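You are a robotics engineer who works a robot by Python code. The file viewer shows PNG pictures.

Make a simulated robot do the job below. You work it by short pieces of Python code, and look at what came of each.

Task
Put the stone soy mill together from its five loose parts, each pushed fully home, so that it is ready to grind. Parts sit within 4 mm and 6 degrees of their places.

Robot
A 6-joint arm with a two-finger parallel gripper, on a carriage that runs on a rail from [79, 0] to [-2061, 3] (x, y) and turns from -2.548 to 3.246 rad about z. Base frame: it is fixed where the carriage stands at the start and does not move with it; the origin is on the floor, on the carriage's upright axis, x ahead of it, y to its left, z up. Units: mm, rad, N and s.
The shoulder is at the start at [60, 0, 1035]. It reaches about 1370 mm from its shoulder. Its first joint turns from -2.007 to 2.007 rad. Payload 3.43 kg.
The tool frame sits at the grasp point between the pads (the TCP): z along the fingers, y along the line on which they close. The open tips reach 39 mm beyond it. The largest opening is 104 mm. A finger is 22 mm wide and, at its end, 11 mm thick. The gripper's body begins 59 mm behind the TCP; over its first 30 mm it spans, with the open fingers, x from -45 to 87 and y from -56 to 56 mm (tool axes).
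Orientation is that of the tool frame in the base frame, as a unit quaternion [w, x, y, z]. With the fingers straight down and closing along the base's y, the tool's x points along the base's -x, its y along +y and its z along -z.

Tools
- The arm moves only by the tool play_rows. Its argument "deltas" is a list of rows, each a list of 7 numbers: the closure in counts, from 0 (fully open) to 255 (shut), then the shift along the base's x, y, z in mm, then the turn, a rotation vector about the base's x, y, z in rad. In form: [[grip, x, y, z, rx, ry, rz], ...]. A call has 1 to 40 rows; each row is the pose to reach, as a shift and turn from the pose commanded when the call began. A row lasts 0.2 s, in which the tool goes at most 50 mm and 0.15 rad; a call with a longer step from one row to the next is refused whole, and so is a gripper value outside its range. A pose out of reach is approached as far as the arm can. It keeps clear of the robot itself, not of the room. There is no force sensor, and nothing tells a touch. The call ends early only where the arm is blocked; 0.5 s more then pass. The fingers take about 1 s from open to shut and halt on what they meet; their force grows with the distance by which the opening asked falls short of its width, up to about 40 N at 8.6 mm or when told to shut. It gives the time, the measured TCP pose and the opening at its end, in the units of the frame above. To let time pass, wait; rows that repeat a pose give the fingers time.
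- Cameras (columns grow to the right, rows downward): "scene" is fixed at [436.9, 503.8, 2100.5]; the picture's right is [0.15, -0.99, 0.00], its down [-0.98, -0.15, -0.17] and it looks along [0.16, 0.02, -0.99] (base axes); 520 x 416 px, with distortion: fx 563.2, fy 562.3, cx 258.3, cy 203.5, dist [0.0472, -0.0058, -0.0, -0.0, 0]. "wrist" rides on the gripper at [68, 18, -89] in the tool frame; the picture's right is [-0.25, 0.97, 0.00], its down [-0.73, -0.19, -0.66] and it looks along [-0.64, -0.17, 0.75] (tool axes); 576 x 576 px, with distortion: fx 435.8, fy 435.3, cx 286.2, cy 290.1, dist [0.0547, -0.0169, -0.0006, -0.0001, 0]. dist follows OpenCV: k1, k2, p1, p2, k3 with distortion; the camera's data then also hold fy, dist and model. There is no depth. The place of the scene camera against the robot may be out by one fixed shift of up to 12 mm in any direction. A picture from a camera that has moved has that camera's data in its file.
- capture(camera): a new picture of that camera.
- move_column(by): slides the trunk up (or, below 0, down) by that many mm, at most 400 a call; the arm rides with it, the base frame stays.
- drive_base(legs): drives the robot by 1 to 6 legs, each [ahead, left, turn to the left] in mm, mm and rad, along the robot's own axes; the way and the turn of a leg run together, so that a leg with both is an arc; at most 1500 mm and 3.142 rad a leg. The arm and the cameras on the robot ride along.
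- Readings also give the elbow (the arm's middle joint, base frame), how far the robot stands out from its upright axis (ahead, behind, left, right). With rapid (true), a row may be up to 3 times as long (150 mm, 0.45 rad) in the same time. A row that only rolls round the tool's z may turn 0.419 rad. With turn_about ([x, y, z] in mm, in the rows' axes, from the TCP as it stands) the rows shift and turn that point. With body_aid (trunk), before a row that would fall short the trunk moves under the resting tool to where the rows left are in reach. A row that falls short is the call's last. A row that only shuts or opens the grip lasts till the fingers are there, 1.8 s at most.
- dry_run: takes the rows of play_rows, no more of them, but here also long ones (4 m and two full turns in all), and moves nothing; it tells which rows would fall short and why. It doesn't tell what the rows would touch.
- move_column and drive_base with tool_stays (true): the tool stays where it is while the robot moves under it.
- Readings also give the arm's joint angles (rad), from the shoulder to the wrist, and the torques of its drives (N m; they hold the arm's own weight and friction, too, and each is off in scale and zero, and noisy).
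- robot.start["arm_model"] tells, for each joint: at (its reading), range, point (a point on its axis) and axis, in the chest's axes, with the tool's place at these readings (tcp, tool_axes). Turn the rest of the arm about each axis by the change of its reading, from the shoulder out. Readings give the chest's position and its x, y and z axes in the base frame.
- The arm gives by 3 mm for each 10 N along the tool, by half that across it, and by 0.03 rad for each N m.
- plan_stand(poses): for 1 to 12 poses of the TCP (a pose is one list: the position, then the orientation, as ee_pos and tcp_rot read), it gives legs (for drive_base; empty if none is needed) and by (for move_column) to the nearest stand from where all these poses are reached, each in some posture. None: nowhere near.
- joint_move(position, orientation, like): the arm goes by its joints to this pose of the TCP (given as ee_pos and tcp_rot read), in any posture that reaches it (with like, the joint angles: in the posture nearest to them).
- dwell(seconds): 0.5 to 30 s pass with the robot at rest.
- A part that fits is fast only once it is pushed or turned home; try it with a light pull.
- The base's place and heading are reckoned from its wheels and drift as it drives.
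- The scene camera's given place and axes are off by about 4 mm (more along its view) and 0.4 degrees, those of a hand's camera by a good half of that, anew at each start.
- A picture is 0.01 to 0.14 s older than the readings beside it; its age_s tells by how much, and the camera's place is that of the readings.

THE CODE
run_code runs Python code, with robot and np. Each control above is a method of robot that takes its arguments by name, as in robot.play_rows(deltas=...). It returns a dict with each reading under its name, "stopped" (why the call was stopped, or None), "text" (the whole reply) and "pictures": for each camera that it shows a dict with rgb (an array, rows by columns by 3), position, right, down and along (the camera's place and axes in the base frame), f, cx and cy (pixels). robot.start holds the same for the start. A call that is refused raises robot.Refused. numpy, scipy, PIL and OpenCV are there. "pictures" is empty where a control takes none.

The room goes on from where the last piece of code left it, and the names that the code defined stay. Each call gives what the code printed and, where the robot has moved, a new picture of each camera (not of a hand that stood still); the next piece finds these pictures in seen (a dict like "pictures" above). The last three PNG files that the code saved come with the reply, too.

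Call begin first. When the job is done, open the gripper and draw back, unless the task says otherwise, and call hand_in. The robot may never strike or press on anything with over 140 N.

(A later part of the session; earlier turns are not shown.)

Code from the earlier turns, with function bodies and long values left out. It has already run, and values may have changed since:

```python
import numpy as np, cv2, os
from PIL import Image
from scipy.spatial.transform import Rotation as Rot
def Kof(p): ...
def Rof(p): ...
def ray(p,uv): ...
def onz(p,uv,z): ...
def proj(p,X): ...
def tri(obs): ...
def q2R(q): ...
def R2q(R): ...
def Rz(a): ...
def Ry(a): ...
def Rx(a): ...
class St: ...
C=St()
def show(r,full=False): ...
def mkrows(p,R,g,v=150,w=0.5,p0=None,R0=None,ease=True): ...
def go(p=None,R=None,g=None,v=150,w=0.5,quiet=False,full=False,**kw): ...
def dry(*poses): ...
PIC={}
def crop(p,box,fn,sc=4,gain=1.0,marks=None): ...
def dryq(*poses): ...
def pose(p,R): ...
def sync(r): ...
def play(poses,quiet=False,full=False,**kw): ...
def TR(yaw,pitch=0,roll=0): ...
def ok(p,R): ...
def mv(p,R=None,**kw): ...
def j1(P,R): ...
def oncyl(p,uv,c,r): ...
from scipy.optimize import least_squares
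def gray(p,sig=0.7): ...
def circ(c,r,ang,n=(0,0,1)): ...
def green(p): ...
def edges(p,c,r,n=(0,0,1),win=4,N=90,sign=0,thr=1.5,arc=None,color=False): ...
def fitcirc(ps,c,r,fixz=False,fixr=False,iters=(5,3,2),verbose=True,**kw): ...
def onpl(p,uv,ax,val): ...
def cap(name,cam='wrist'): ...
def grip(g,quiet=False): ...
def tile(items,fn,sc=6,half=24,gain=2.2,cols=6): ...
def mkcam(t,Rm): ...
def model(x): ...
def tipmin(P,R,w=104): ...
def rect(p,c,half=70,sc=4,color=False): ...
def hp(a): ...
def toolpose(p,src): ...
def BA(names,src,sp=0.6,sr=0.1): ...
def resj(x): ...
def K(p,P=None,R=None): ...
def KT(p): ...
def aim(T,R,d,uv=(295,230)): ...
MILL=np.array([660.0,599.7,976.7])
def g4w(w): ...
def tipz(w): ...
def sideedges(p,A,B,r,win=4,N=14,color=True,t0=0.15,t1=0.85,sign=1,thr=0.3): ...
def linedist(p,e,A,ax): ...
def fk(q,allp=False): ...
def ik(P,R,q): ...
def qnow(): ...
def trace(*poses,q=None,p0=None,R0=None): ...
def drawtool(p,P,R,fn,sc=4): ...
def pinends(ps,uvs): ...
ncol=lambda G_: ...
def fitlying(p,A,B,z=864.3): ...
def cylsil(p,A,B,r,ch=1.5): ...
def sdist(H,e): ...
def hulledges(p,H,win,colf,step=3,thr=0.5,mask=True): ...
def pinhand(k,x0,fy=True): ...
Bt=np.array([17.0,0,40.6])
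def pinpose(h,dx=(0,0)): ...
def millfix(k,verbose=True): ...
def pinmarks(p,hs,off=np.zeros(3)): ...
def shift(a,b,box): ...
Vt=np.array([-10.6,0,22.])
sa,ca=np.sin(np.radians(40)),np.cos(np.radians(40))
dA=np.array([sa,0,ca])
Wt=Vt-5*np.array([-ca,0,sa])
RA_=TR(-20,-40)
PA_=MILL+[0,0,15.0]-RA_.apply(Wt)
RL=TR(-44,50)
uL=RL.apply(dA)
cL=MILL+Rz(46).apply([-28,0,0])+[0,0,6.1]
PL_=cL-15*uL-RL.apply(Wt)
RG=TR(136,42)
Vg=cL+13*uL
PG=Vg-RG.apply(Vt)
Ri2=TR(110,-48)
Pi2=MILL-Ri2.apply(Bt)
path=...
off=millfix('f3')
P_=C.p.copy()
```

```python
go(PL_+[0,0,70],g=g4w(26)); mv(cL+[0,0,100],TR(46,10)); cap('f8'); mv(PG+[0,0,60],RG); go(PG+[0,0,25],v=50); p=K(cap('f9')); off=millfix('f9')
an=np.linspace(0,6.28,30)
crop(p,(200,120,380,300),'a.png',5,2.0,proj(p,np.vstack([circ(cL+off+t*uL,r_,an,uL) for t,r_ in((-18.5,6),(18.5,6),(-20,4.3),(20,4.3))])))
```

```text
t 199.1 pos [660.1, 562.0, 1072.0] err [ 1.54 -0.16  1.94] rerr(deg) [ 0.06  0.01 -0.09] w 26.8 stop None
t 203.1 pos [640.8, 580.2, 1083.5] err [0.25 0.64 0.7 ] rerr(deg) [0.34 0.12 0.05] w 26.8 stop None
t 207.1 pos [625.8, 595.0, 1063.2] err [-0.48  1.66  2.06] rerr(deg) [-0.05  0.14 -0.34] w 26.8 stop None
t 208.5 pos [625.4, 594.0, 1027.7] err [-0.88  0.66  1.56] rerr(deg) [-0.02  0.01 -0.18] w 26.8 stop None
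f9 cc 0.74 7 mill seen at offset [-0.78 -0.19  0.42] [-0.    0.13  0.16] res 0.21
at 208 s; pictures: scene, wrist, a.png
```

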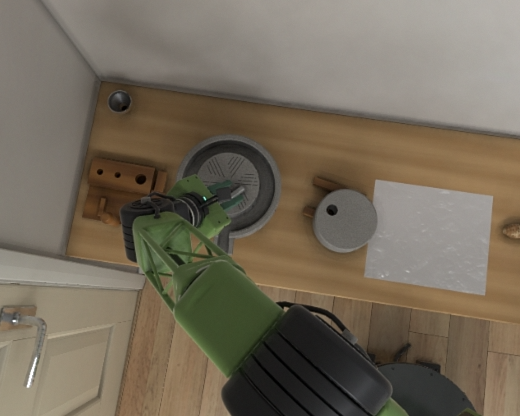

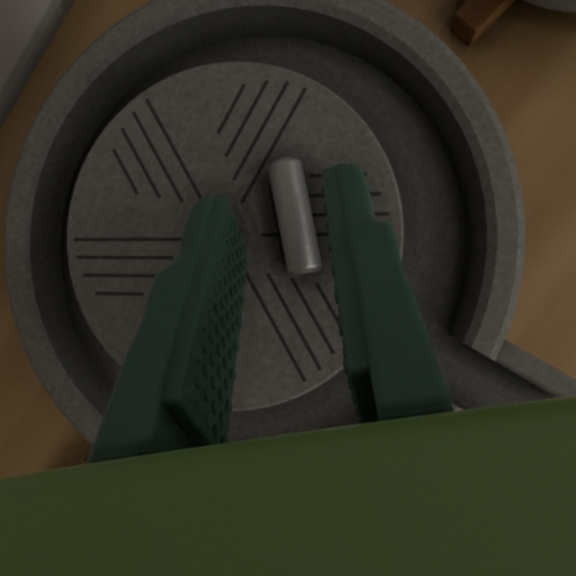

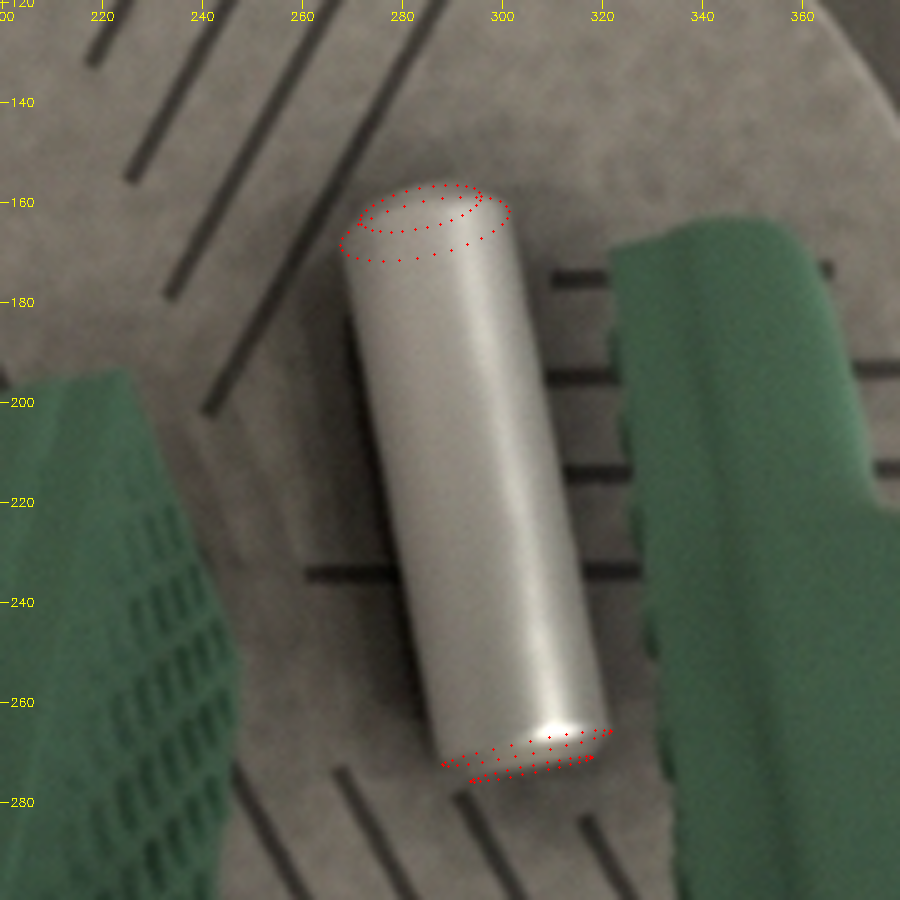

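```python
PG2=PG+off*[1,1,0.5]
go(PG2+[0,0,8],g=g4w(21),v=40); go(PG2+[0,0,1.2],v=15)
play([(PG2+[0,0,1.0],RG,g4w(17)),(PG2+[0,0,.5],RG,g4w(14)),(PG2,RG,g4w(11)),(PG2,RG,g4w(8))]+[(PG2,RG,255)]*3,full=True); cap('f10'); o2=millfix('f10')
Bt2=RG.inv().apply(cL+o2-20*uL-PG2); print(Bt2); Bt2[1]=0
go(PG2+[0,0,70],v=50); cap('f11')
Ri=TR(110,-48); Bt=Bt2
mv(pinpose(70),TR(120,0)); mv(pinpose(50),Ri); go(pinpose(8),v=40); p=K(cap('i2')); off=millfix('i2')
crop(p,(200,60,340,280),'a.png',5,2.0,proj(p,np.vstack([circ(MILL+off-[0,0,0.9],6.4,an),circ(MILL+[0,0,9.5],6,an),circ(MILL+[0,0,46.5],6,an)])))
```

```text
t 209.6 pos [625.6, 593.6, 1009.9] err [0.1  0.45 0.55] rerr(deg) [-0.02  0.01 -0.18] w 21.0 stop None
t 210.7 pos [625.0, 593.1, 1004.9] err [-0.5  -0.05  2.35] rerr(deg) [-0.02  0.01 -0.18] w 21.0 stop None
t 212.4 pos [625.5, 594.0, 1002.9] err [0.   0.85 1.55] rerr(deg) [-0.02  0.01 -0.18] w 11.6 stop None
   q [-0.211, 0.714, 0.0, 1.864, -0.908, 0.983, -0.682] tau [0.47, -64.67, -0.51, -9.68, -0.59, 0.91, 0.16] elbow [368.3, 453.2, 1525.3] chest [64.9, -0.3, 1034.9]
f10 cc 0.88 8 mill seen at offset [-0.75  0.12  0.24] [0.07 0.3  0.16] res 0.34
[17.21 -0.24 40.13]
t 214.5 pos [626.0, 592.5, 1072.2] err [ 0.5  -0.65  0.85] rerr(deg) [-0.02  0.01 -0.18] w 11.6 stop None
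t 216.5 pos [665.8, 583.9, 1087.4] err [-0.46  1.4   1.06] rerr(deg) [-0.16 -0.04 -0.26] w 11.6 stop None
t 218.9 pos [665.9, 584.2, 1065.8] err [-0.36  1.7  -0.54] rerr(deg) [-0.15  0.12  0.29] w 11.6 stop None
t 220.7 pos [666.4, 582.8, 1026.5] err [0.14 0.3  2.16] rerr(deg) [-0.04  0.1   0.2 ] w 11.6 stop None
i2 cc 0.86 12 mill seen at offset [-0.07  0.49 -0.48] [ 0.07  0.07 -0.04] res 0.6
at 221 s; pictures: scene, wrist, a.png
```

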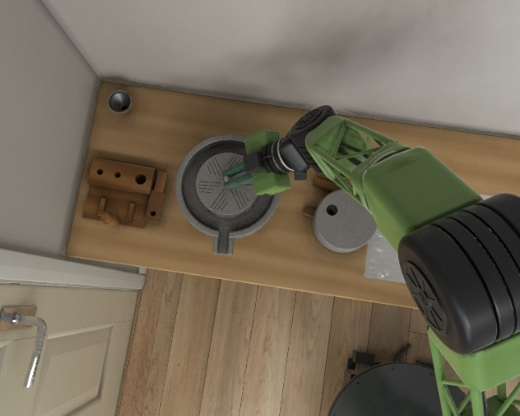

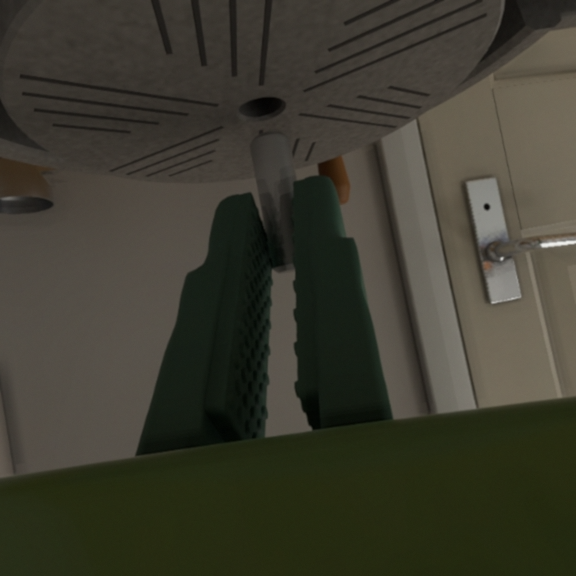

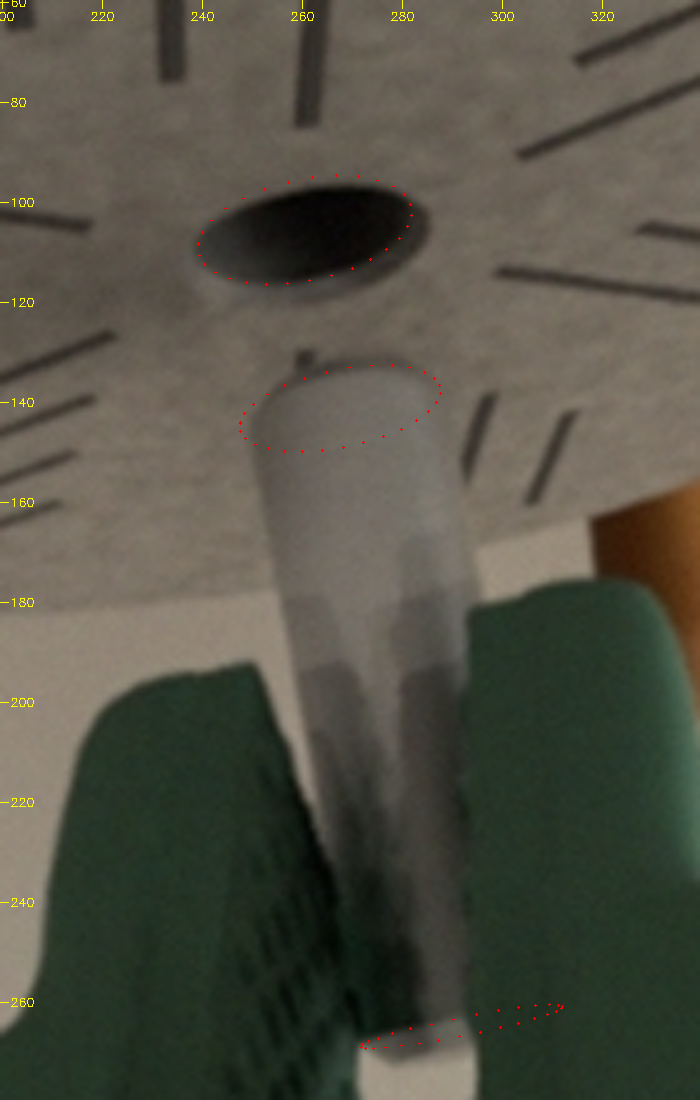

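```python
ims=[]
for i,h in enumerate([1,-2,-5,-10,-15]):
    r=go(pinpose(h,(0.3,0.4)),v=10,full=True); k='jj%d'%i; cap(k); ims.append(crop(PIC[k],(210,80,350,290),None,2,2.2))
    if r['ee_pos'][2]-C.p[2]>4: print('resistance'); break
Image.fromarray(np.hstack(ims)).save('a.png')
```

```text
t 222.0 pos [666.3, 582.2, 1017.0] err [-0.26 -0.7  -0.34] rerr(deg) [-0.04  0.1   0.2 ] w 11.6 stop None
   q [0.225, 0.675, 0.0, 1.969, 1.325, 0.845, -2.466] tau [-0.42, -62.37, 0.0, -9.22, 0.42, 1.08, 0.1] elbow [501.4, 292.7, 1540.4] chest [65.0, -0.3, 1034.9]
t 222.7 pos [666.2, 582.5, 1016.3] err [-0.36 -0.4   1.96] rerr(deg) [-0.04  0.1   0.2 ] w 11.6 stop None
   q [0.225, 0.679, 0.0, 1.97, 1.328, 0.845, -2.471] tau [0.37, -61.58, 0.11, -9.41, 0.49, 0.84, 0.16] elbow [502.8, 293.9, 1540.9] chest [64.9, -0.4, 1034.9]
t 223.5 pos [666.5, 582.8, 1012.7] err [-0.06 -0.1   1.36] rerr(deg) [-0.04  0.1   0.2 ] w 11.6 stop None
   q [0.223, 0.682, 0.0, 1.97, 1.332, 0.843, -2.477] tau [0.44, -60.8, 0.2, -8.97, 0.45, 0.88, 0.21] elbow [505.0, 294.9, 1542.3] chest [64.9, -0.4, 1034.9]
t 224.5 pos [665.8, 582.0, 1008.0] err [-0.76 -0.9   1.66] rerr(deg) [-0.13  0.16  0.23] w 11.6 stop None
   q [0.225, 0.689, 0.0, 1.97, 1.337, 0.841, -2.485] tau [-0.22, -61.34, -0.16, -9.27, 0.34, 0.81, 0.23] elbow [507.5, 294.2, 1539.1] chest [64.9, -0.3, 1034.9]
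t 225.5 pos [667.2, 583.1, 1003.6] err [0.64 0.2  2.26] rerr(deg) [-0.15  0.12  0.29] w 11.6 stop None
   q [0.225, 0.695, 0.0, 1.974, 1.346, 0.84, -2.498] tau [0.08, -63.6, -0.23, -8.62, 0.43, 0.98, 0.14] elbow [512.6, 299.9, 1533.9] chest [65.0, -0.3, 1034.9]
at 226 s; pictures: scene, wrist, a.png
```

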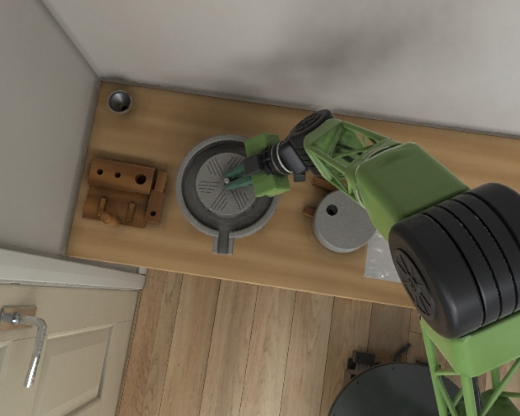

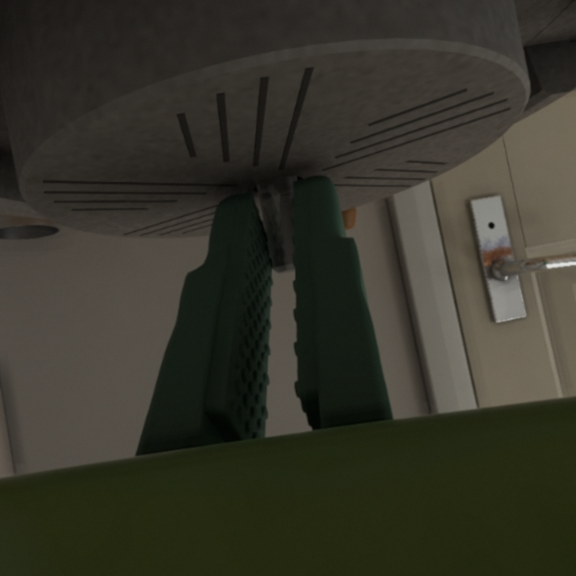

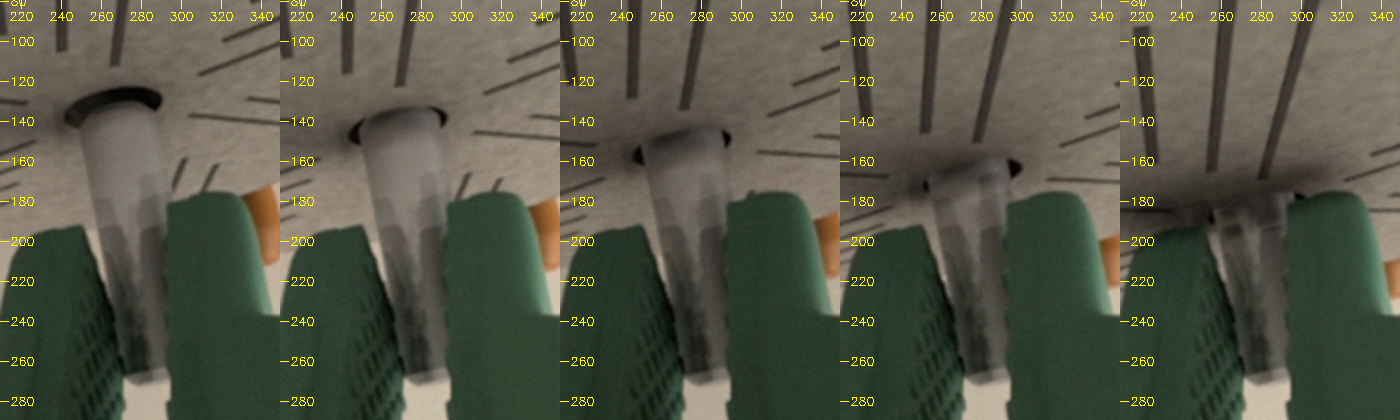

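```python
play([(C.p,C.R,g4w(6)),(C.p,C.R,g4w(12)),(C.p,C.R,g4w(17)),(C.p+[0,0,.5],C.R,g4w(21)),(C.p+[0,0,.5],C.R,g4w(21))])
go(C.p-Ri.apply([0,0,25]),v=30); go(C.p+[0,0,50]); Rv=TR(46,0); mv(MILL+[0,0,90],Rv,g=255); grip(255,True)
go(MILL+[0,0,43],v=40,full=True); go(MILL+[0,0,39.8-8],v=8,full=True); go(MILL+[0,0,60],v=30)
grip(g4w(26),True); go(MILL+[0,0,29],v=30,full=True)
play([(C.p,C.R,g4w(18)),(C.p,C.R,g4w(13)),(C.p,C.R,g4w(10))]+[(C.p,C.R,g4w(10))]*3,full=True); cap('l0')
go(C.p+[0,0,3],v=8,full=True); cap('l1'); print(shift('l0','l1',(90,30,250,180)))
go(MILL+[0,0,27],v=8,full=True); grip(g4w(30),True); go(MILL+[0,0,80],v=60)
Image.fromarray(np.hstack([crop(PIC[k],(220,150,340,290),None,4,2.4) for k in ['l0','l1']])).save('a.png')
```

```text
t 226.9 pos [667.1, 583.0, 1003.7] err [0.54 0.1  1.86] rerr(deg) [-0.15  0.12  0.29] w 21.8 stop None
t 228.4 pos [671.8, 564.6, 1020.6] err [-1.12 -0.84  2.03] rerr(deg) [-0.04  0.1   0.2 ] w 21.8 stop None
t 229.3 pos [672.7, 563.7, 1070.4] err [-0.22 -1.74  1.83] rerr(deg) [-0.3   0.09  0.31] w 21.8 stop None
t 232.7 pos [660.6, 598.9, 1067.7] err [ 0.6 -0.8  1. ] rerr(deg) [-0.04  0.11  0.26] w 0.0 stop None
t 235.5 pos [659.4, 599.6, 1020.8] err [-0.6 -0.1  1.1] rerr(deg) [ 0.11  0.04 -0.1 ] w 0.0 stop None
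   q [0.002, 0.648, 0.0, 1.794, 0.002, 0.702, -0.014] tau [0.62, -61.76, -0.91, -11.51, -0.03, 0.12, 0.11] elbow [424.7, 364.4, 1557.4] chest [64.9, -0.4, 1034.9]
t 237.4 pos [658.6, 599.3, 1018.7] err [-1.4 -0.4 10.2] rerr(deg) [ 0.21  0.09 -0.1 ] w 0.0 stop None
   q [0.002, 0.651, 0.0, 1.796, 0.002, 0.693, -0.014] tau [0.04, -41.88, -1.5, -4.23, -0.04, -0.21, 0.3] elbow [426.4, 365.3, 1554.9] chest [64.6, 0.0, 1034.3]
t 239.0 pos [659.5, 598.7, 1037.7] err [-0.5 -1.   1. ] rerr(deg) [ 0.06  0.15 -0.1 ] w 0.0 stop None
t 242.0 pos [659.4, 600.9, 1005.8] err [-0.6  1.2  0.1] rerr(deg) [ 0.06  0.15 -0.1 ] w 26.9 stop None
   q [0.002, 0.663, 0.0, 1.803, 0.002, 0.679, -0.014] tau [0.21, -63.31, 0.15, -10.93, -0.14, -0.01, 0.14] elbow [430.9, 369.9, 1550.4] chest [65.0, 0.7, 1035.4]
t 243.8 pos [659.4, 600.8, 1005.9] err [-0.6  1.1  0.2] rerr(deg) [ 0.06  0.15 -0.1 ] w 11.7 stop None
   q [0.002, 0.663, 0.0, 1.803, 0.002, 0.679, -0.014] tau [0.44, -62.84, -0.52, -11.34, -0.03, 0.02, 0.19] elbow [430.9, 369.9, 1550.4] chest [64.9, 0.7, 1035.4]
t 244.6 pos [661.3, 600.8, 1008.1] err [ 1.3  1.1 -0.6] rerr(deg) [ 0.06  0.15 -0.1 ] w 11.7 stop None
   q [0.002, 0.66, 0.0, 1.799, 0.002, 0.684, -0.014] tau [0.5, -62.98, 0.04, -11.77, -0.1, -0.04, 0.15] elbow [432.2, 370.4, 1549.9] chest [64.9, 0.6, 1035.4]
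[ 1.64 -4.94]
t 245.6 pos [658.9, 600.5, 1006.7] err [-1.1  0.8  3. ] rerr(deg) [ 0.06  0.15 -0.1 ] w 11.7 stop None
   q [0.002, 0.663, 0.0, 1.803, 0.002, 0.679, -0.014] tau [1.37, -60.38, -0.65, -10.46, -0.03, -0.04, 0.11] elbow [431.0, 369.0, 1549.1] chest [64.9, 0.6, 1035.5]
t 248.3 pos [658.3, 600.3, 1057.2] err [-1.7  0.6  0.5] rerr(deg) [ 0.06  0.15 -0.1 ] w 30.5 stop None
at 248 s; pictures: scene, wrist, a.png
```

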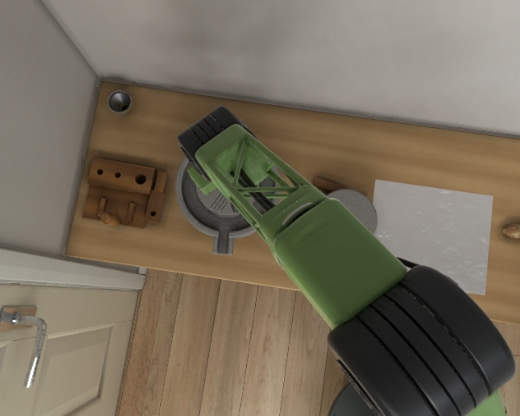

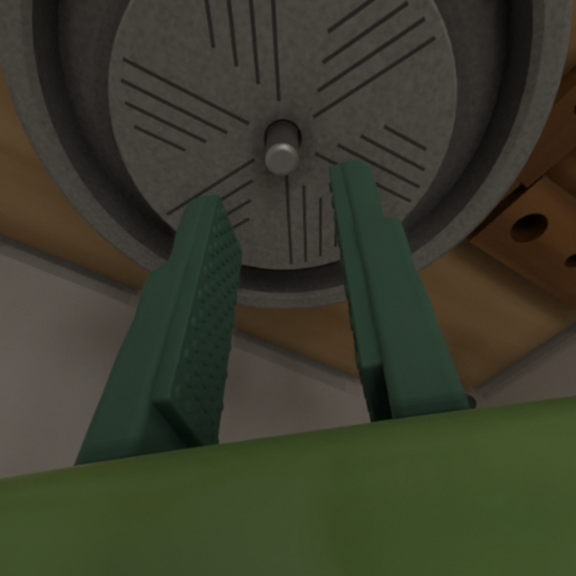

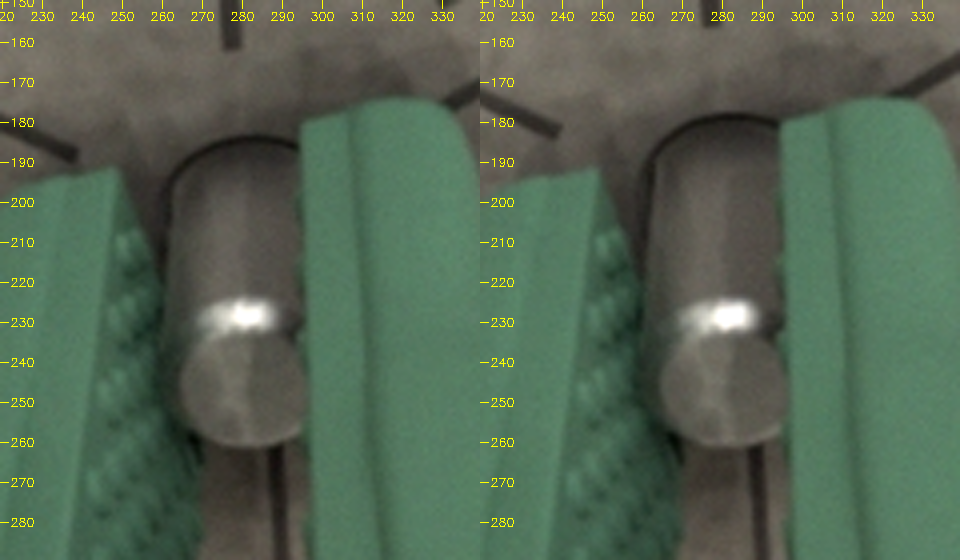

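```python
go(MILL+[0,0,110],g=0)
ST=np.array([626,345,935.]); FH=np.array([642,377,935.])
for i,(yw,pt,d,uv) in enumerate([(-26,8,240,(290,190)),(-70,0,250,(290,190)),(40,5,240,(290,190)),(-26,-18,260,(290,200))]):
    R=TR(yw,pt); P=aim(ST,R,d,uv); print(P,j1(P,R),tipmin(P,R))
    if i==0: mv([P[0],P[1]+80,1090],R)
    if ok(P,R) is not True: print('skip'); continue
    mv(P,R); cap('u%d'%i)
us=[k for k in ['u0','u1','u2','u3'] if k in PIC]
cF,rF,E=fitcirc([K(k) for k in us+['s1','s2']],FH,12,sign=1)
for k in us: fitcirc([K(k)],cF,12,sign=1,fixz=True)
Image.fromarray(np.vstack([np.hstack([crop(PIC[k],(100,20,480,400),None,2,1.8) for k in kk]) for kk in (us[:2],us[-2:])])).save('a.png')
```

```text
t 249.3 pos [658.9, 600.8, 1086.7] err [-1.1  1.1  0. ] rerr(deg) [0.   0.   0.05] w 104.1 stop None
[ 605.05  364.27 1065.06] (0.26, 655, array([ 631.88,  351.19, 1277.47])) 1024.9081560067132
t 252.5 pos [604.4, 444.3, 1091.5] err [-0.65  0.03  1.5 ] rerr(deg) [-0.14 -0.2  -0.18] w 104.1 stop None
t 253.7 pos [603.8, 363.3, 1067.0] err [-1.25 -0.97  1.94] rerr(deg) [-0.11 -0.09 -0.06] w 104.1 stop None
[ 617.68  394.85 1068.82] (0.188, 667, array([ 617.68,  394.85, 1283.32])) 1029.8224299267883
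t 255.9 pos [617.1, 395.5, 1070.7] err [-0.58  0.65  1.88] rerr(deg) [-0.13 -0.19 -0.21] w 104.1 stop None
[ 594.69  329.35 1063.45] (0.255, 632, array([ 609.01,  341.37, 1277.14])) 1023.643284715862
t 260.5 pos [594.3, 329.6, 1065.2] err [-0.39  0.25  1.75] rerr(deg) [-0.01 -0.   -0.08] w 104.1 stop None
[ 541.71  399.02 1049.8 ] (-0.008, 580, array([ 482.13,  428.08, 1253.8 ])) 1009.3119043193637
t 263.8 pos [540.2, 398.5, 1050.8] err [-1.51 -0.52  1.  ] rerr(deg) [0.15 0.14 0.16] w 104.1 stop None
c [642.83 378.81 935.28] D 23.39 n [90, 90, 90, 90, 90, 90] mad 0.29
c [643.16 379.28 935.28] D 23.41 n [90] mad 0.02
c [642.88 379.73 935.28] D 23.36 n [90] mad 0.03
c [642.39 378.76 935.28] D 23.35 n [90] mad 0.03
c [642.99 378.73 935.28] D 23.38 n [90] mad 0.04
at 264 s; pictures: scene, wrist, a.png
```

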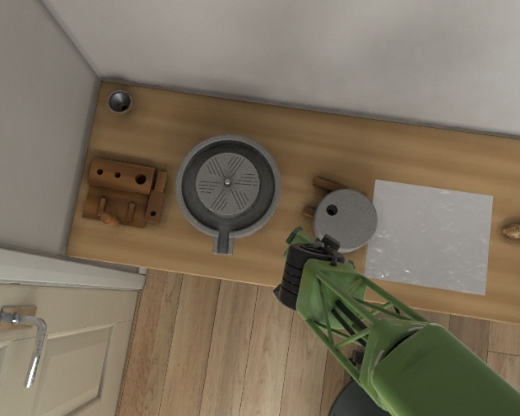

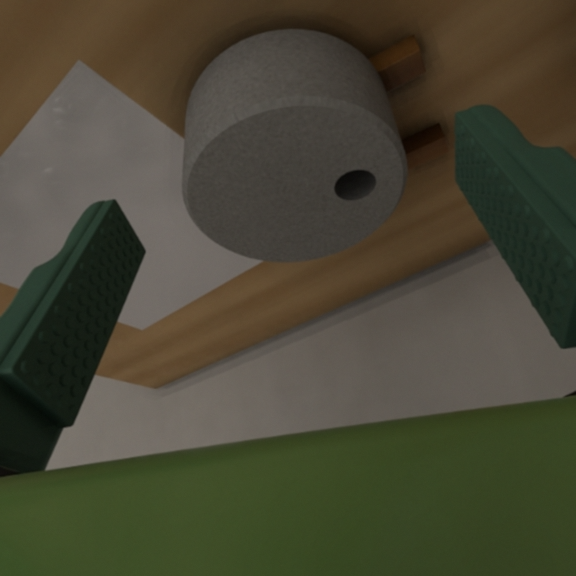

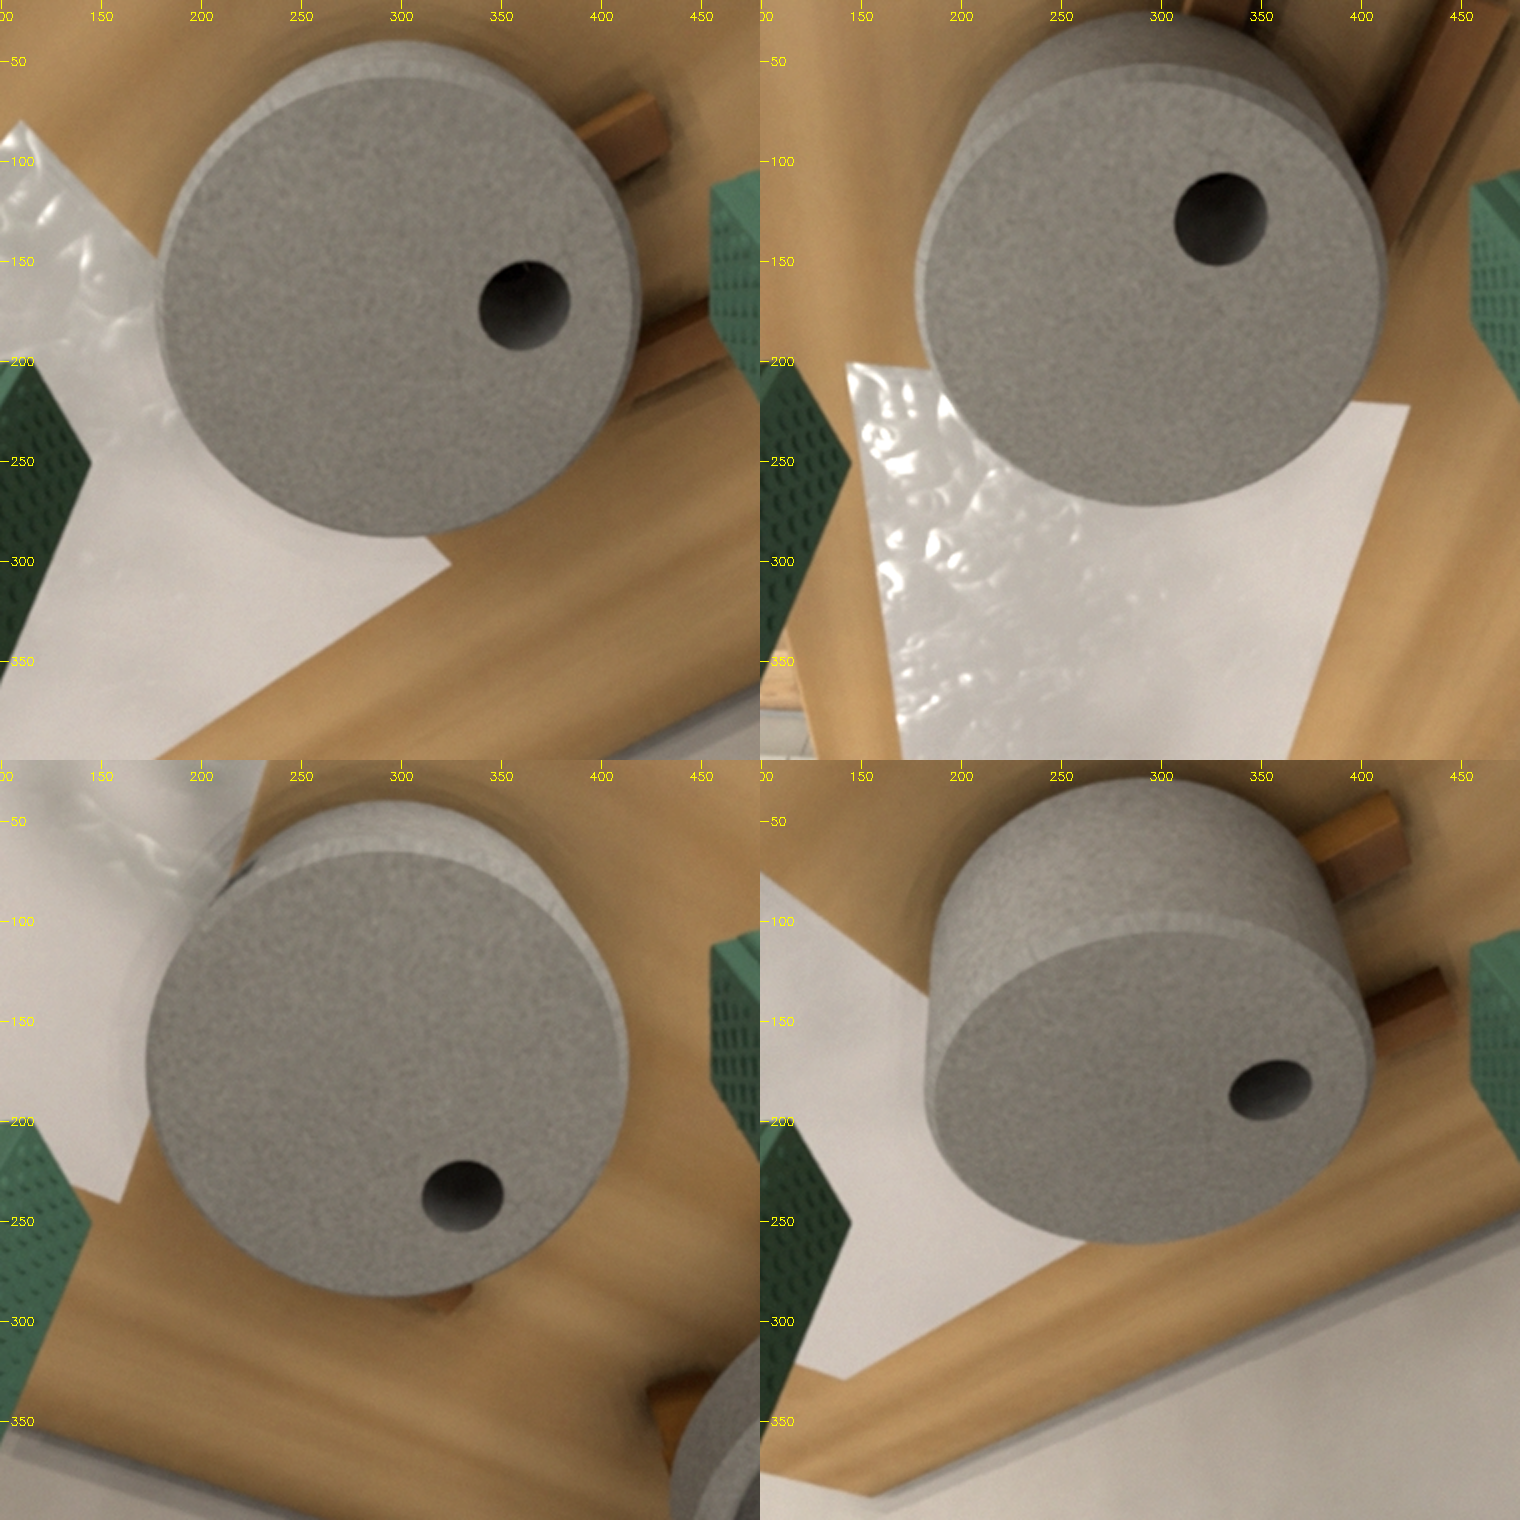

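```python
def jacn(fun,x,h=0.02): return np.array([(fun(x+e)-fun(x-e))/(2*h) for e in np.eye(len(x))*h]).T
def stonesil(p,c,R_,H,ch=3,n=(0,0,1),chb=0):
    an=np.linspace(0,2*np.pi,180,endpoint=False); n=np.array(n,float); n/=np.linalg.norm(n); c=np.array(c)
    X=np.vstack([circ(c,R_-ch,an,n),circ(c-ch*n,R_,an,n),circ(c-(H-chb)*n,R_,an,n),circ(c-H*n,R_-chb,an,n)])
    return cv2.convexHull(proj(p,X).astype(np.float32)).reshape(-1,2)
ps=[K(k) for k in us+['s1']]; x=np.array([627.5,347,65,60,3.])
for w in (6,3,2):
    E=[hulledges(p,stonesil(p,[x[0],x[1],935.3],x[2],x[3],x[4]),w,ncol,step=6,thr=2) for p in ps]
    fun=lambda x:np.concatenate([sdist(stonesil(p,[x[0],x[1],935.3],x[2],x[3],x[4]),e) for p,e in zip(ps,E)])
    so=least_squares(fun,x,lambda x:jacn(fun,x),loss='soft_l1',f_scale=.4); x=so.x
print(x,[len(e) for e in E],np.abs(so.fun).mean())
ST=np.array([x[0],x[1],935.3]); FH=cF.copy(); d=FH-ST; print(np.linalg.norm(d),np.degrees(np.arctan2(d[1],d[0])))
for k in us:
    c,r_,_=fitcirc([K(k)],ST,x[2]-x[4],fixz=True,iters=(2,1.5),thr=0.4)
print('batten',tri([(K('u0'),(421,64)),(K('u3'),(413,35))]),tri([(K('u0'),(433,93)),(K('u3'),(424,69))]),tri([(K('u0'),(425,68)),(K('u3'),(419,52))]))
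```

```text
[628.66 347.31  65.38  58.17   4.86] [91, 84, 105, 96, 89] 0.5026542787508554
34.54555192279285 65.77294469080971
c [628.83 347.1  935.3 ] D 123.12 n [86] mad 0.07
c [628.71 347.19 935.3 ] D 122.72 n [81] mad 0.14
c [628.75 347.49 935.3 ] D 121.94 n [79] mad 0.20
c [628.44 347.17 935.3 ] D 122.93 n [85] mad 0.05
batten (array([636.49, 435.6 , 863.8 ]), [array([-0.4,  0.1]), array([ 0.4, -0.1])]) (array([651.97, 432.26, 874.15]), [array([ 0.2, -0. ]), array([-0.2,  0. ])]) (array([635.93, 434.85, 880.42]), [array([ 0.4, -0.1]), array([-0.4,  0.1])])
at 264 s; pictures: none, as the robot has not moved
```

```python
ST=np.array([628.7,347.25,935.3]); FH=np.array([642.9,379.0,935.3]); azF=np.degrees(np.arctan2(*(FH-ST)[1::-1])); print(azF)
RS=TR(azF-90,0); wS=98.0
def Pstone(h,dx=0,dy=0,w=wS): return FH+[0,0,h]-RS.apply([dx,w/2+5.2+dy,tipz(w)])
print(Pstone(0),j1(Pstone(0),RS),ok(Pstone(-22),RS))
mv(Pstone(60),RS,g=g4w(wS)); go(Pstone(25),v=50); cap('w0'); go(Pstone(12),v=20,full=True); cap('w1')
for k in ['w0','w1']:
    c,r_,E=fitcirc([K(k)],FH,11.7,sign=1,fixz=True); c2,_,_=fitcirc([K(k)],ST,61.3,fixz=True,iters=(3,2,1.5),thr=0.4); print(RS.inv().apply(c-FH),RS.inv().apply(c2-ST))
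crop(PIC['w1'],(380,60,520,220),'a.png',6,2.0,E[0])
```

```text
65.90370124502049
[620.77 329.52 973.19] (0.283, 607, array([ 620.77,  329.52, 1187.69])) True
t 265.3 pos [619.9, 329.5, 1034.6] err [-0.87 -0.02  1.41] rerr(deg) [ 0.09 -0.14 -0.03] w 98.0 stop None
t 266.7 pos [620.5, 330.4, 998.5] err [-0.27  0.88  0.31] rerr(deg) [ 0.11 -0.02 -0.03] w 98.0 stop None
t 268.1 pos [620.8, 330.9, 985.9] err [0.03 1.38 0.71] rerr(deg) [ 0.09 -0.14 -0.03] w 98.0 stop None
   q [0.281, 0.513, 0.0, 2.26, 0.002, 0.367, 0.927] tau [0.14, -49.59, -0.69, -7.13, 0.02, -0.17, 0.25] elbow [440.2, 229.0, 1612.7] chest [65.0, 0.7, 1035.4]
c [643.38 378.81 935.3 ] D 23.59 n [67] mad 0.02
c [628.96 346.95 935.3 ] D 123.50 n [56] mad 0.14
[-0.52  0.03  0.  ] [-0.36 -0.17  0.  ]
c [642.81 378.61 935.3 ] D 23.55 n [58] mad 0.02
c [628.34 346.95 935.3 ] D 123.02 n [58] mad 0.10
[-0.08 -0.39  0.  ] [ 0.21 -0.42  0.  ]
at 268 s; pictures: scene, wrist, a.png
```

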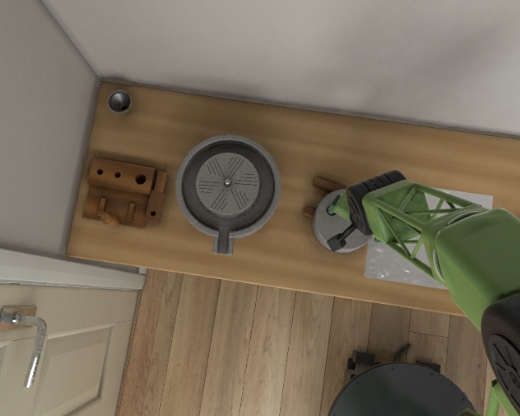

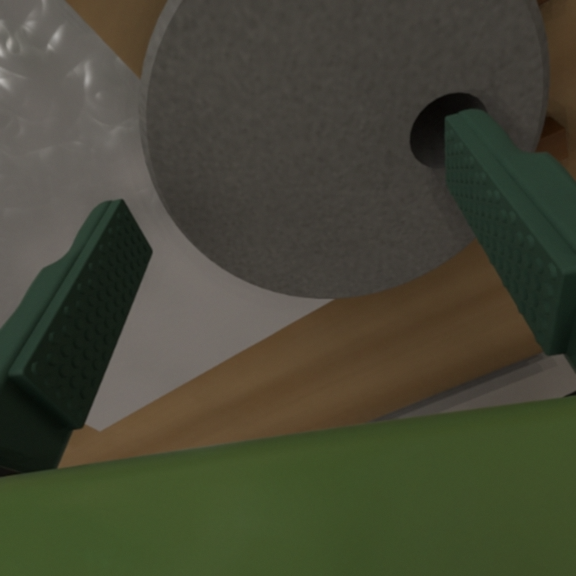

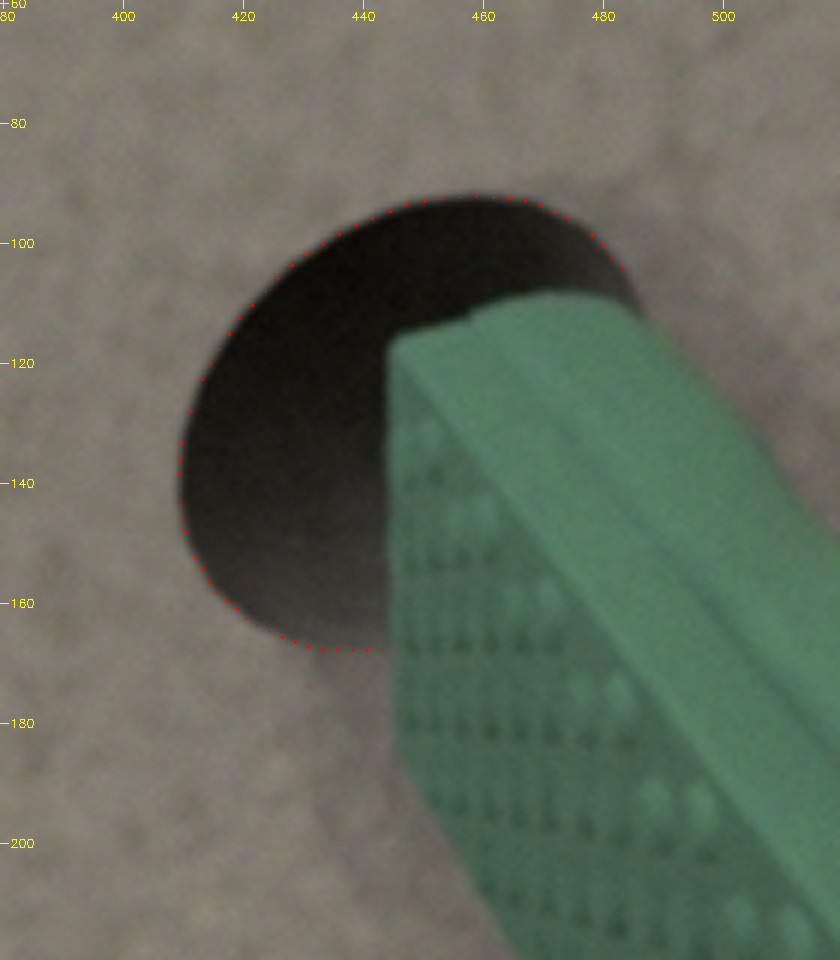

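```python
def stonefit(k,c0,az,n0=(0,0,1),tilt=False,p=None,verbose=True,wins=(8,4,2,1.5),hole=True):
    "pose of the upper stone's top face from its rim and feed hole"
    p=K(k) if p is None else p; x=np.r_[c0,az,0,0]
    def geo(x):
        Rr=Rot.from_rotvec(np.radians([x[4],x[5],0])); n=Rr.apply(n0); return x[:3],x[:3]+Rr.apply(Rz(x[3]).apply([34.7,0,0])),n
    def pl(e,c,n):
        d=ray(p,e); return p['position']+d*(((c-p['position'])@n)/(d@n))[:,None]
    for w in wins:
        c,f,n=geo(x); e2=edges(p,f,11.77,n,win=w*1.5,sign=1) if hole else np.zeros((0,2))
        e1=edges(p,c,61.5,n,win=min(w,2),N=180,thr=0.4) if w<=4 else np.zeros((0,2))
        def fun(x):
            c,f,n=geo(x); o=[(x[4:6])/(10 if tilt else 0.01),(x[:3]-c0)/30,[(x[3]-az)/(20 if len(e1) else 0.1)]]
            if len(e1): o.append(np.linalg.norm(pl(e1,c,n)-c,axis=1)-61.5)
            if len(e2): o.append((np.linalg.norm(pl(e2,f,n)-f,axis=1)-11.77)*3)
            return np.concatenate(o)
        so=least_squares(fun,x,loss='soft_l1',f_scale=.15); x=so.x
    if verbose: print('  stone',x[:3],'az %.1f'%x[3],'tilt',x[4:6],'n',len(e1),len(e2),'mad %.2f'%np.median(np.abs(so.fun)))
    return x
x0=stonefit('w1',ST,azF); xs=x0; ims=[]
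for i,(h,dy) in enumerate([(2,-1.9),(0,-1.9),(-1.5,-1.9),(-3,-1.6)]):
    r=go(Pstone(h,0,dy+0.3),v=8,full=True); k='w%d'%(i+2); cap(k); xs=stonefit(k,xs[:3],xs[3]); print('  in tool axes',RS.inv().apply(xs[:3]-x0[:3]))
    ims.append(crop(PIC[k],(410,80,510,200),None,4,2.2))
Image.fromarray(np.hstack(ims)).save('a.png')
```

```text
stone [628.32 347.05 935.35] az 65.4 tilt [-0.  0.] n 116 58 mad 0.07
t 269.9 pos [620.9, 332.1, 976.6] err [-0.52  1.12  1.41] rerr(deg) [ 0.09 -0.14 -0.03] w 98.0 stop None
   q [0.279, 0.529, 0.0, 2.264, 0.002, 0.347, 0.93] tau [0.21, -51.57, 0.19, -7.36, -0.1, 0.08, 0.15] elbow [443.2, 231.3, 1611.1] chest [65.0, 0.8, 1035.4]
  stone [628.62 346.9  935.24] az 65.3 tilt [-0.  0.] n 115 43 mad 0.08
  in tool axes [-0.34 -0.02  0.11]
t 270.5 pos [621.1, 332.5, 974.0] err [-0.32  1.52  0.81] rerr(deg) [ 0.09 -0.14 -0.03] w 98.0 stop None
   q [0.279, 0.532, 0.0, 2.265, 0.002, 0.344, 0.93] tau [0.38, -51.54, -0.63, -6.95, -0.06, 0.13, 0.21] elbow [447.7, 235.9, 1604.9] chest [65.1, 0.7, 1035.4]
  stone [628.41 346.65 935.38] az 65.2 tilt [-0.  0.] n 116 38 mad 0.07
  in tool axes [-0.24 -0.33 -0.03]
t 270.9 pos [620.9, 332.3, 973.5] err [-0.52  1.32  1.81] rerr(deg) [ 0.09 -0.14 -0.03] w 97.7 stop None
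   q [0.279, 0.532, 0.0, 2.265, 0.003, 0.342, 0.929] tau [0.69, -50.9, -1.42, -6.98, -0.12, -0.23, 0.24] elbow [447.7, 235.9, 1604.9] chest [64.9, 0.6, 1035.4]
  stone [628.34 346.63 934.2 ] az 65.3 tilt [-0.  0.] n 116 37 mad 0.07
  in tool axes [-0.19 -0.38  1.15]
t 271.5 pos [619.8, 329.7, 972.4] err [-1.5  -1.01  2.21] rerr(deg) [ 0.34 -0.07 -0.14] w 97.7 stop None
   q [0.283, 0.536, 0.0, 2.269, 0.012, 0.333, 0.918] tau [-0.56, -50.83, -0.14, -7.42, 0.2, 0.02, -0.02] elbow [445.4, 233.6, 1604.5] chest [64.9, 0.6, 1035.4]
  stone [628.09 347.   934.02] az 65.5 tilt [-0.  0.] n 116 34 mad 0.08
  in tool axes [ 0.2  -0.14  1.33]
at 271 s; pictures: scene, wrist, a.png
```

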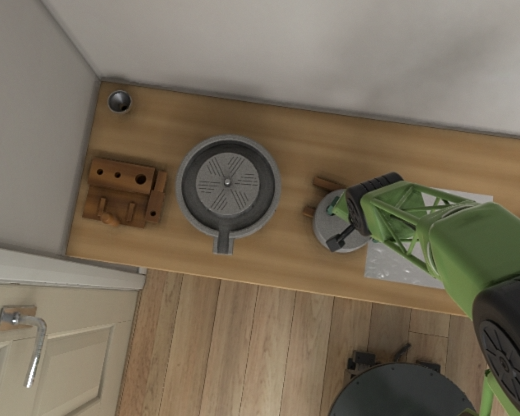

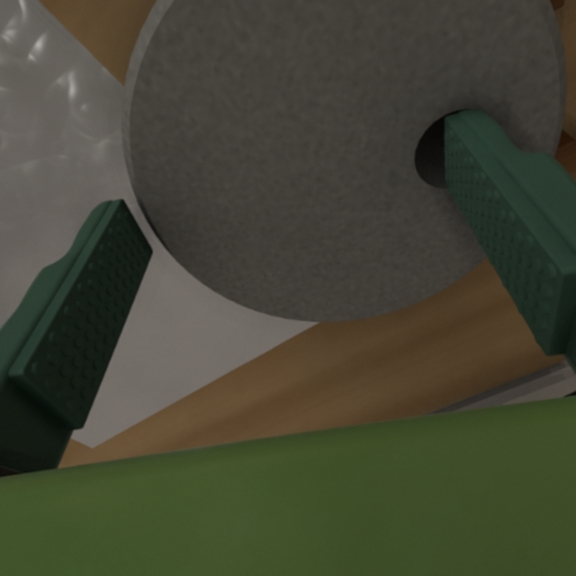

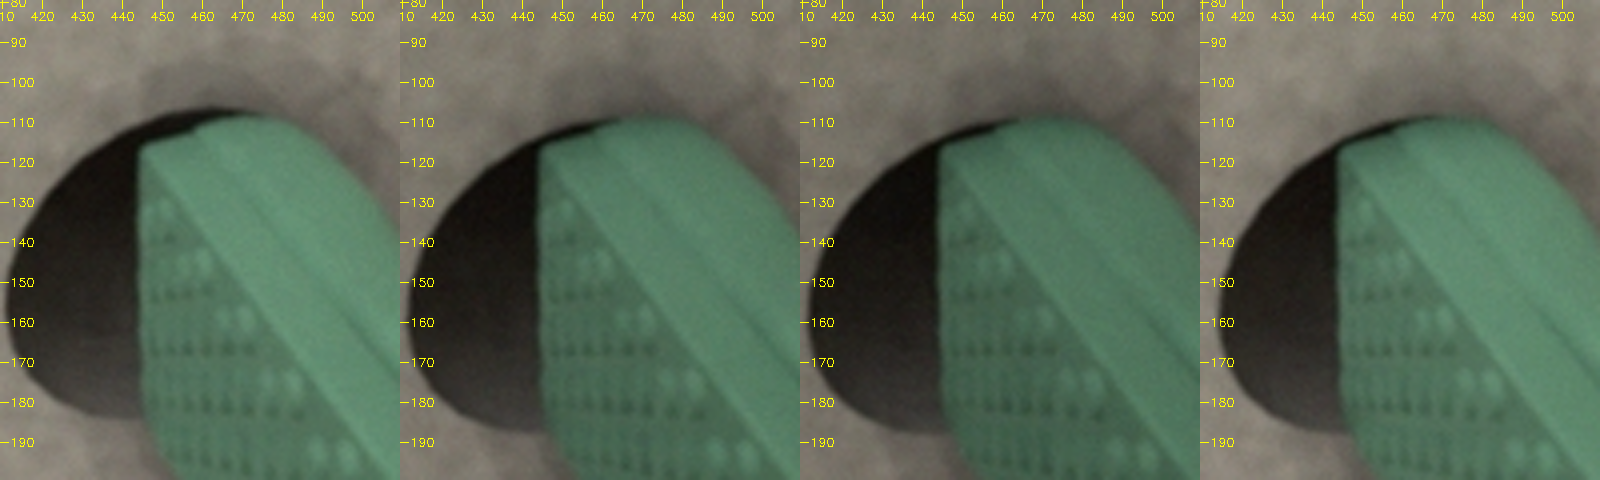

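```python
ims=[]
for i,(h,dy) in enumerate([(-3.5,-0.3),(-5,0.2),(-6.5,0.4),(-8,0.4)]):
    r=go(Pstone(h,0,dy),v=8,full=True); k='w%d'%(i+6); cap(k); xs=stonefit(k,xs[:3],xs[3]); d=RS.inv().apply(xs[:3]-x0[:3]); print('  in tool axes',d,'true depth %.1f'%(-h-d[2]))
    ims.append(crop(PIC[k],(410,80,510,220),None,4,2.2))
    if d[2]>4: break
Image.fromarray(np.hstack(ims)).save('a.png')
```

```text
t 271.8 pos [619.3, 328.9, 972.0] err [-1.59 -0.9   2.31] rerr(deg) [ 0.11 -0.02  0.08] w 97.7 stop None
   q [0.281, 0.536, 0.0, 2.269, 0.002, 0.335, 0.927] tau [-0.46, -50.05, -0.33, -7.1, 0.04, 0.06, 0.21] elbow [445.4, 233.6, 1604.5] chest [64.9, 0.7, 1035.4]
  stone [628.31 346.6  935.24] az 65.3 tilt [-0.  0.] n 114 32 mad 0.07
  in tool axes [-0.17 -0.41  0.12] true depth 3.4
t 272.3 pos [620.5, 328.9, 969.7] err [-0.19 -0.44  1.51] rerr(deg) [ 0.11 -0.02  0.08] w 97.7 stop None
   q [0.283, 0.539, 0.0, 2.271, 0.002, 0.332, 0.927] tau [0.21, -51.58, -0.67, -6.58, -0.01, -0.08, 0.16] elbow [450.8, 234.5, 1602.9] chest [65.0, 0.6, 1035.4]
  stone [628.34 346.84 935.5 ] az 65.2 tilt [0. 0.] n 113 30 mad 0.08
  in tool axes [-0.1  -0.18 -0.15] true depth 5.1
t 272.8 pos [619.3, 329.4, 968.8] err [-1.31  0.24  2.11] rerr(deg) [ 0.11 -0.02  0.08] w 97.7 stop None
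   q [0.283, 0.539, 0.0, 2.272, 0.002, 0.328, 0.927] tau [0.47, -50.62, -0.91, -5.94, -0.13, -0.02, 0.16] elbow [450.8, 234.5, 1602.9] chest [65.0, 0.7, 1035.4]
  stone [628.28 347.06 934.77] az 65.3 tilt [-0.  0.] n 107 28 mad 0.07
  in tool axes [ 0.05 -0.01  0.58] true depth 5.9
t 273.3 pos [620.0, 328.5, 967.2] err [-0.61 -0.66  2.01] rerr(deg) [ 0.11 -0.02  0.08] w 97.7 stop None
   q [0.283, 0.541, 0.0, 2.272, 0.002, 0.326, 0.927] tau [0.52, -50.01, -0.03, -6.25, -0.09, 0.05, 0.14] elbow [450.7, 236.6, 1603.3] chest [64.9, 0.6, 1035.4]
  stone [628.2  347.07 934.76] az 65.2 tilt [-0.  0.] n 104 28 mad 0.09
  in tool axes [ 0.12 -0.03  0.59] true depth 7.4
at 273 s; pictures: scene, wrist, a.png
```

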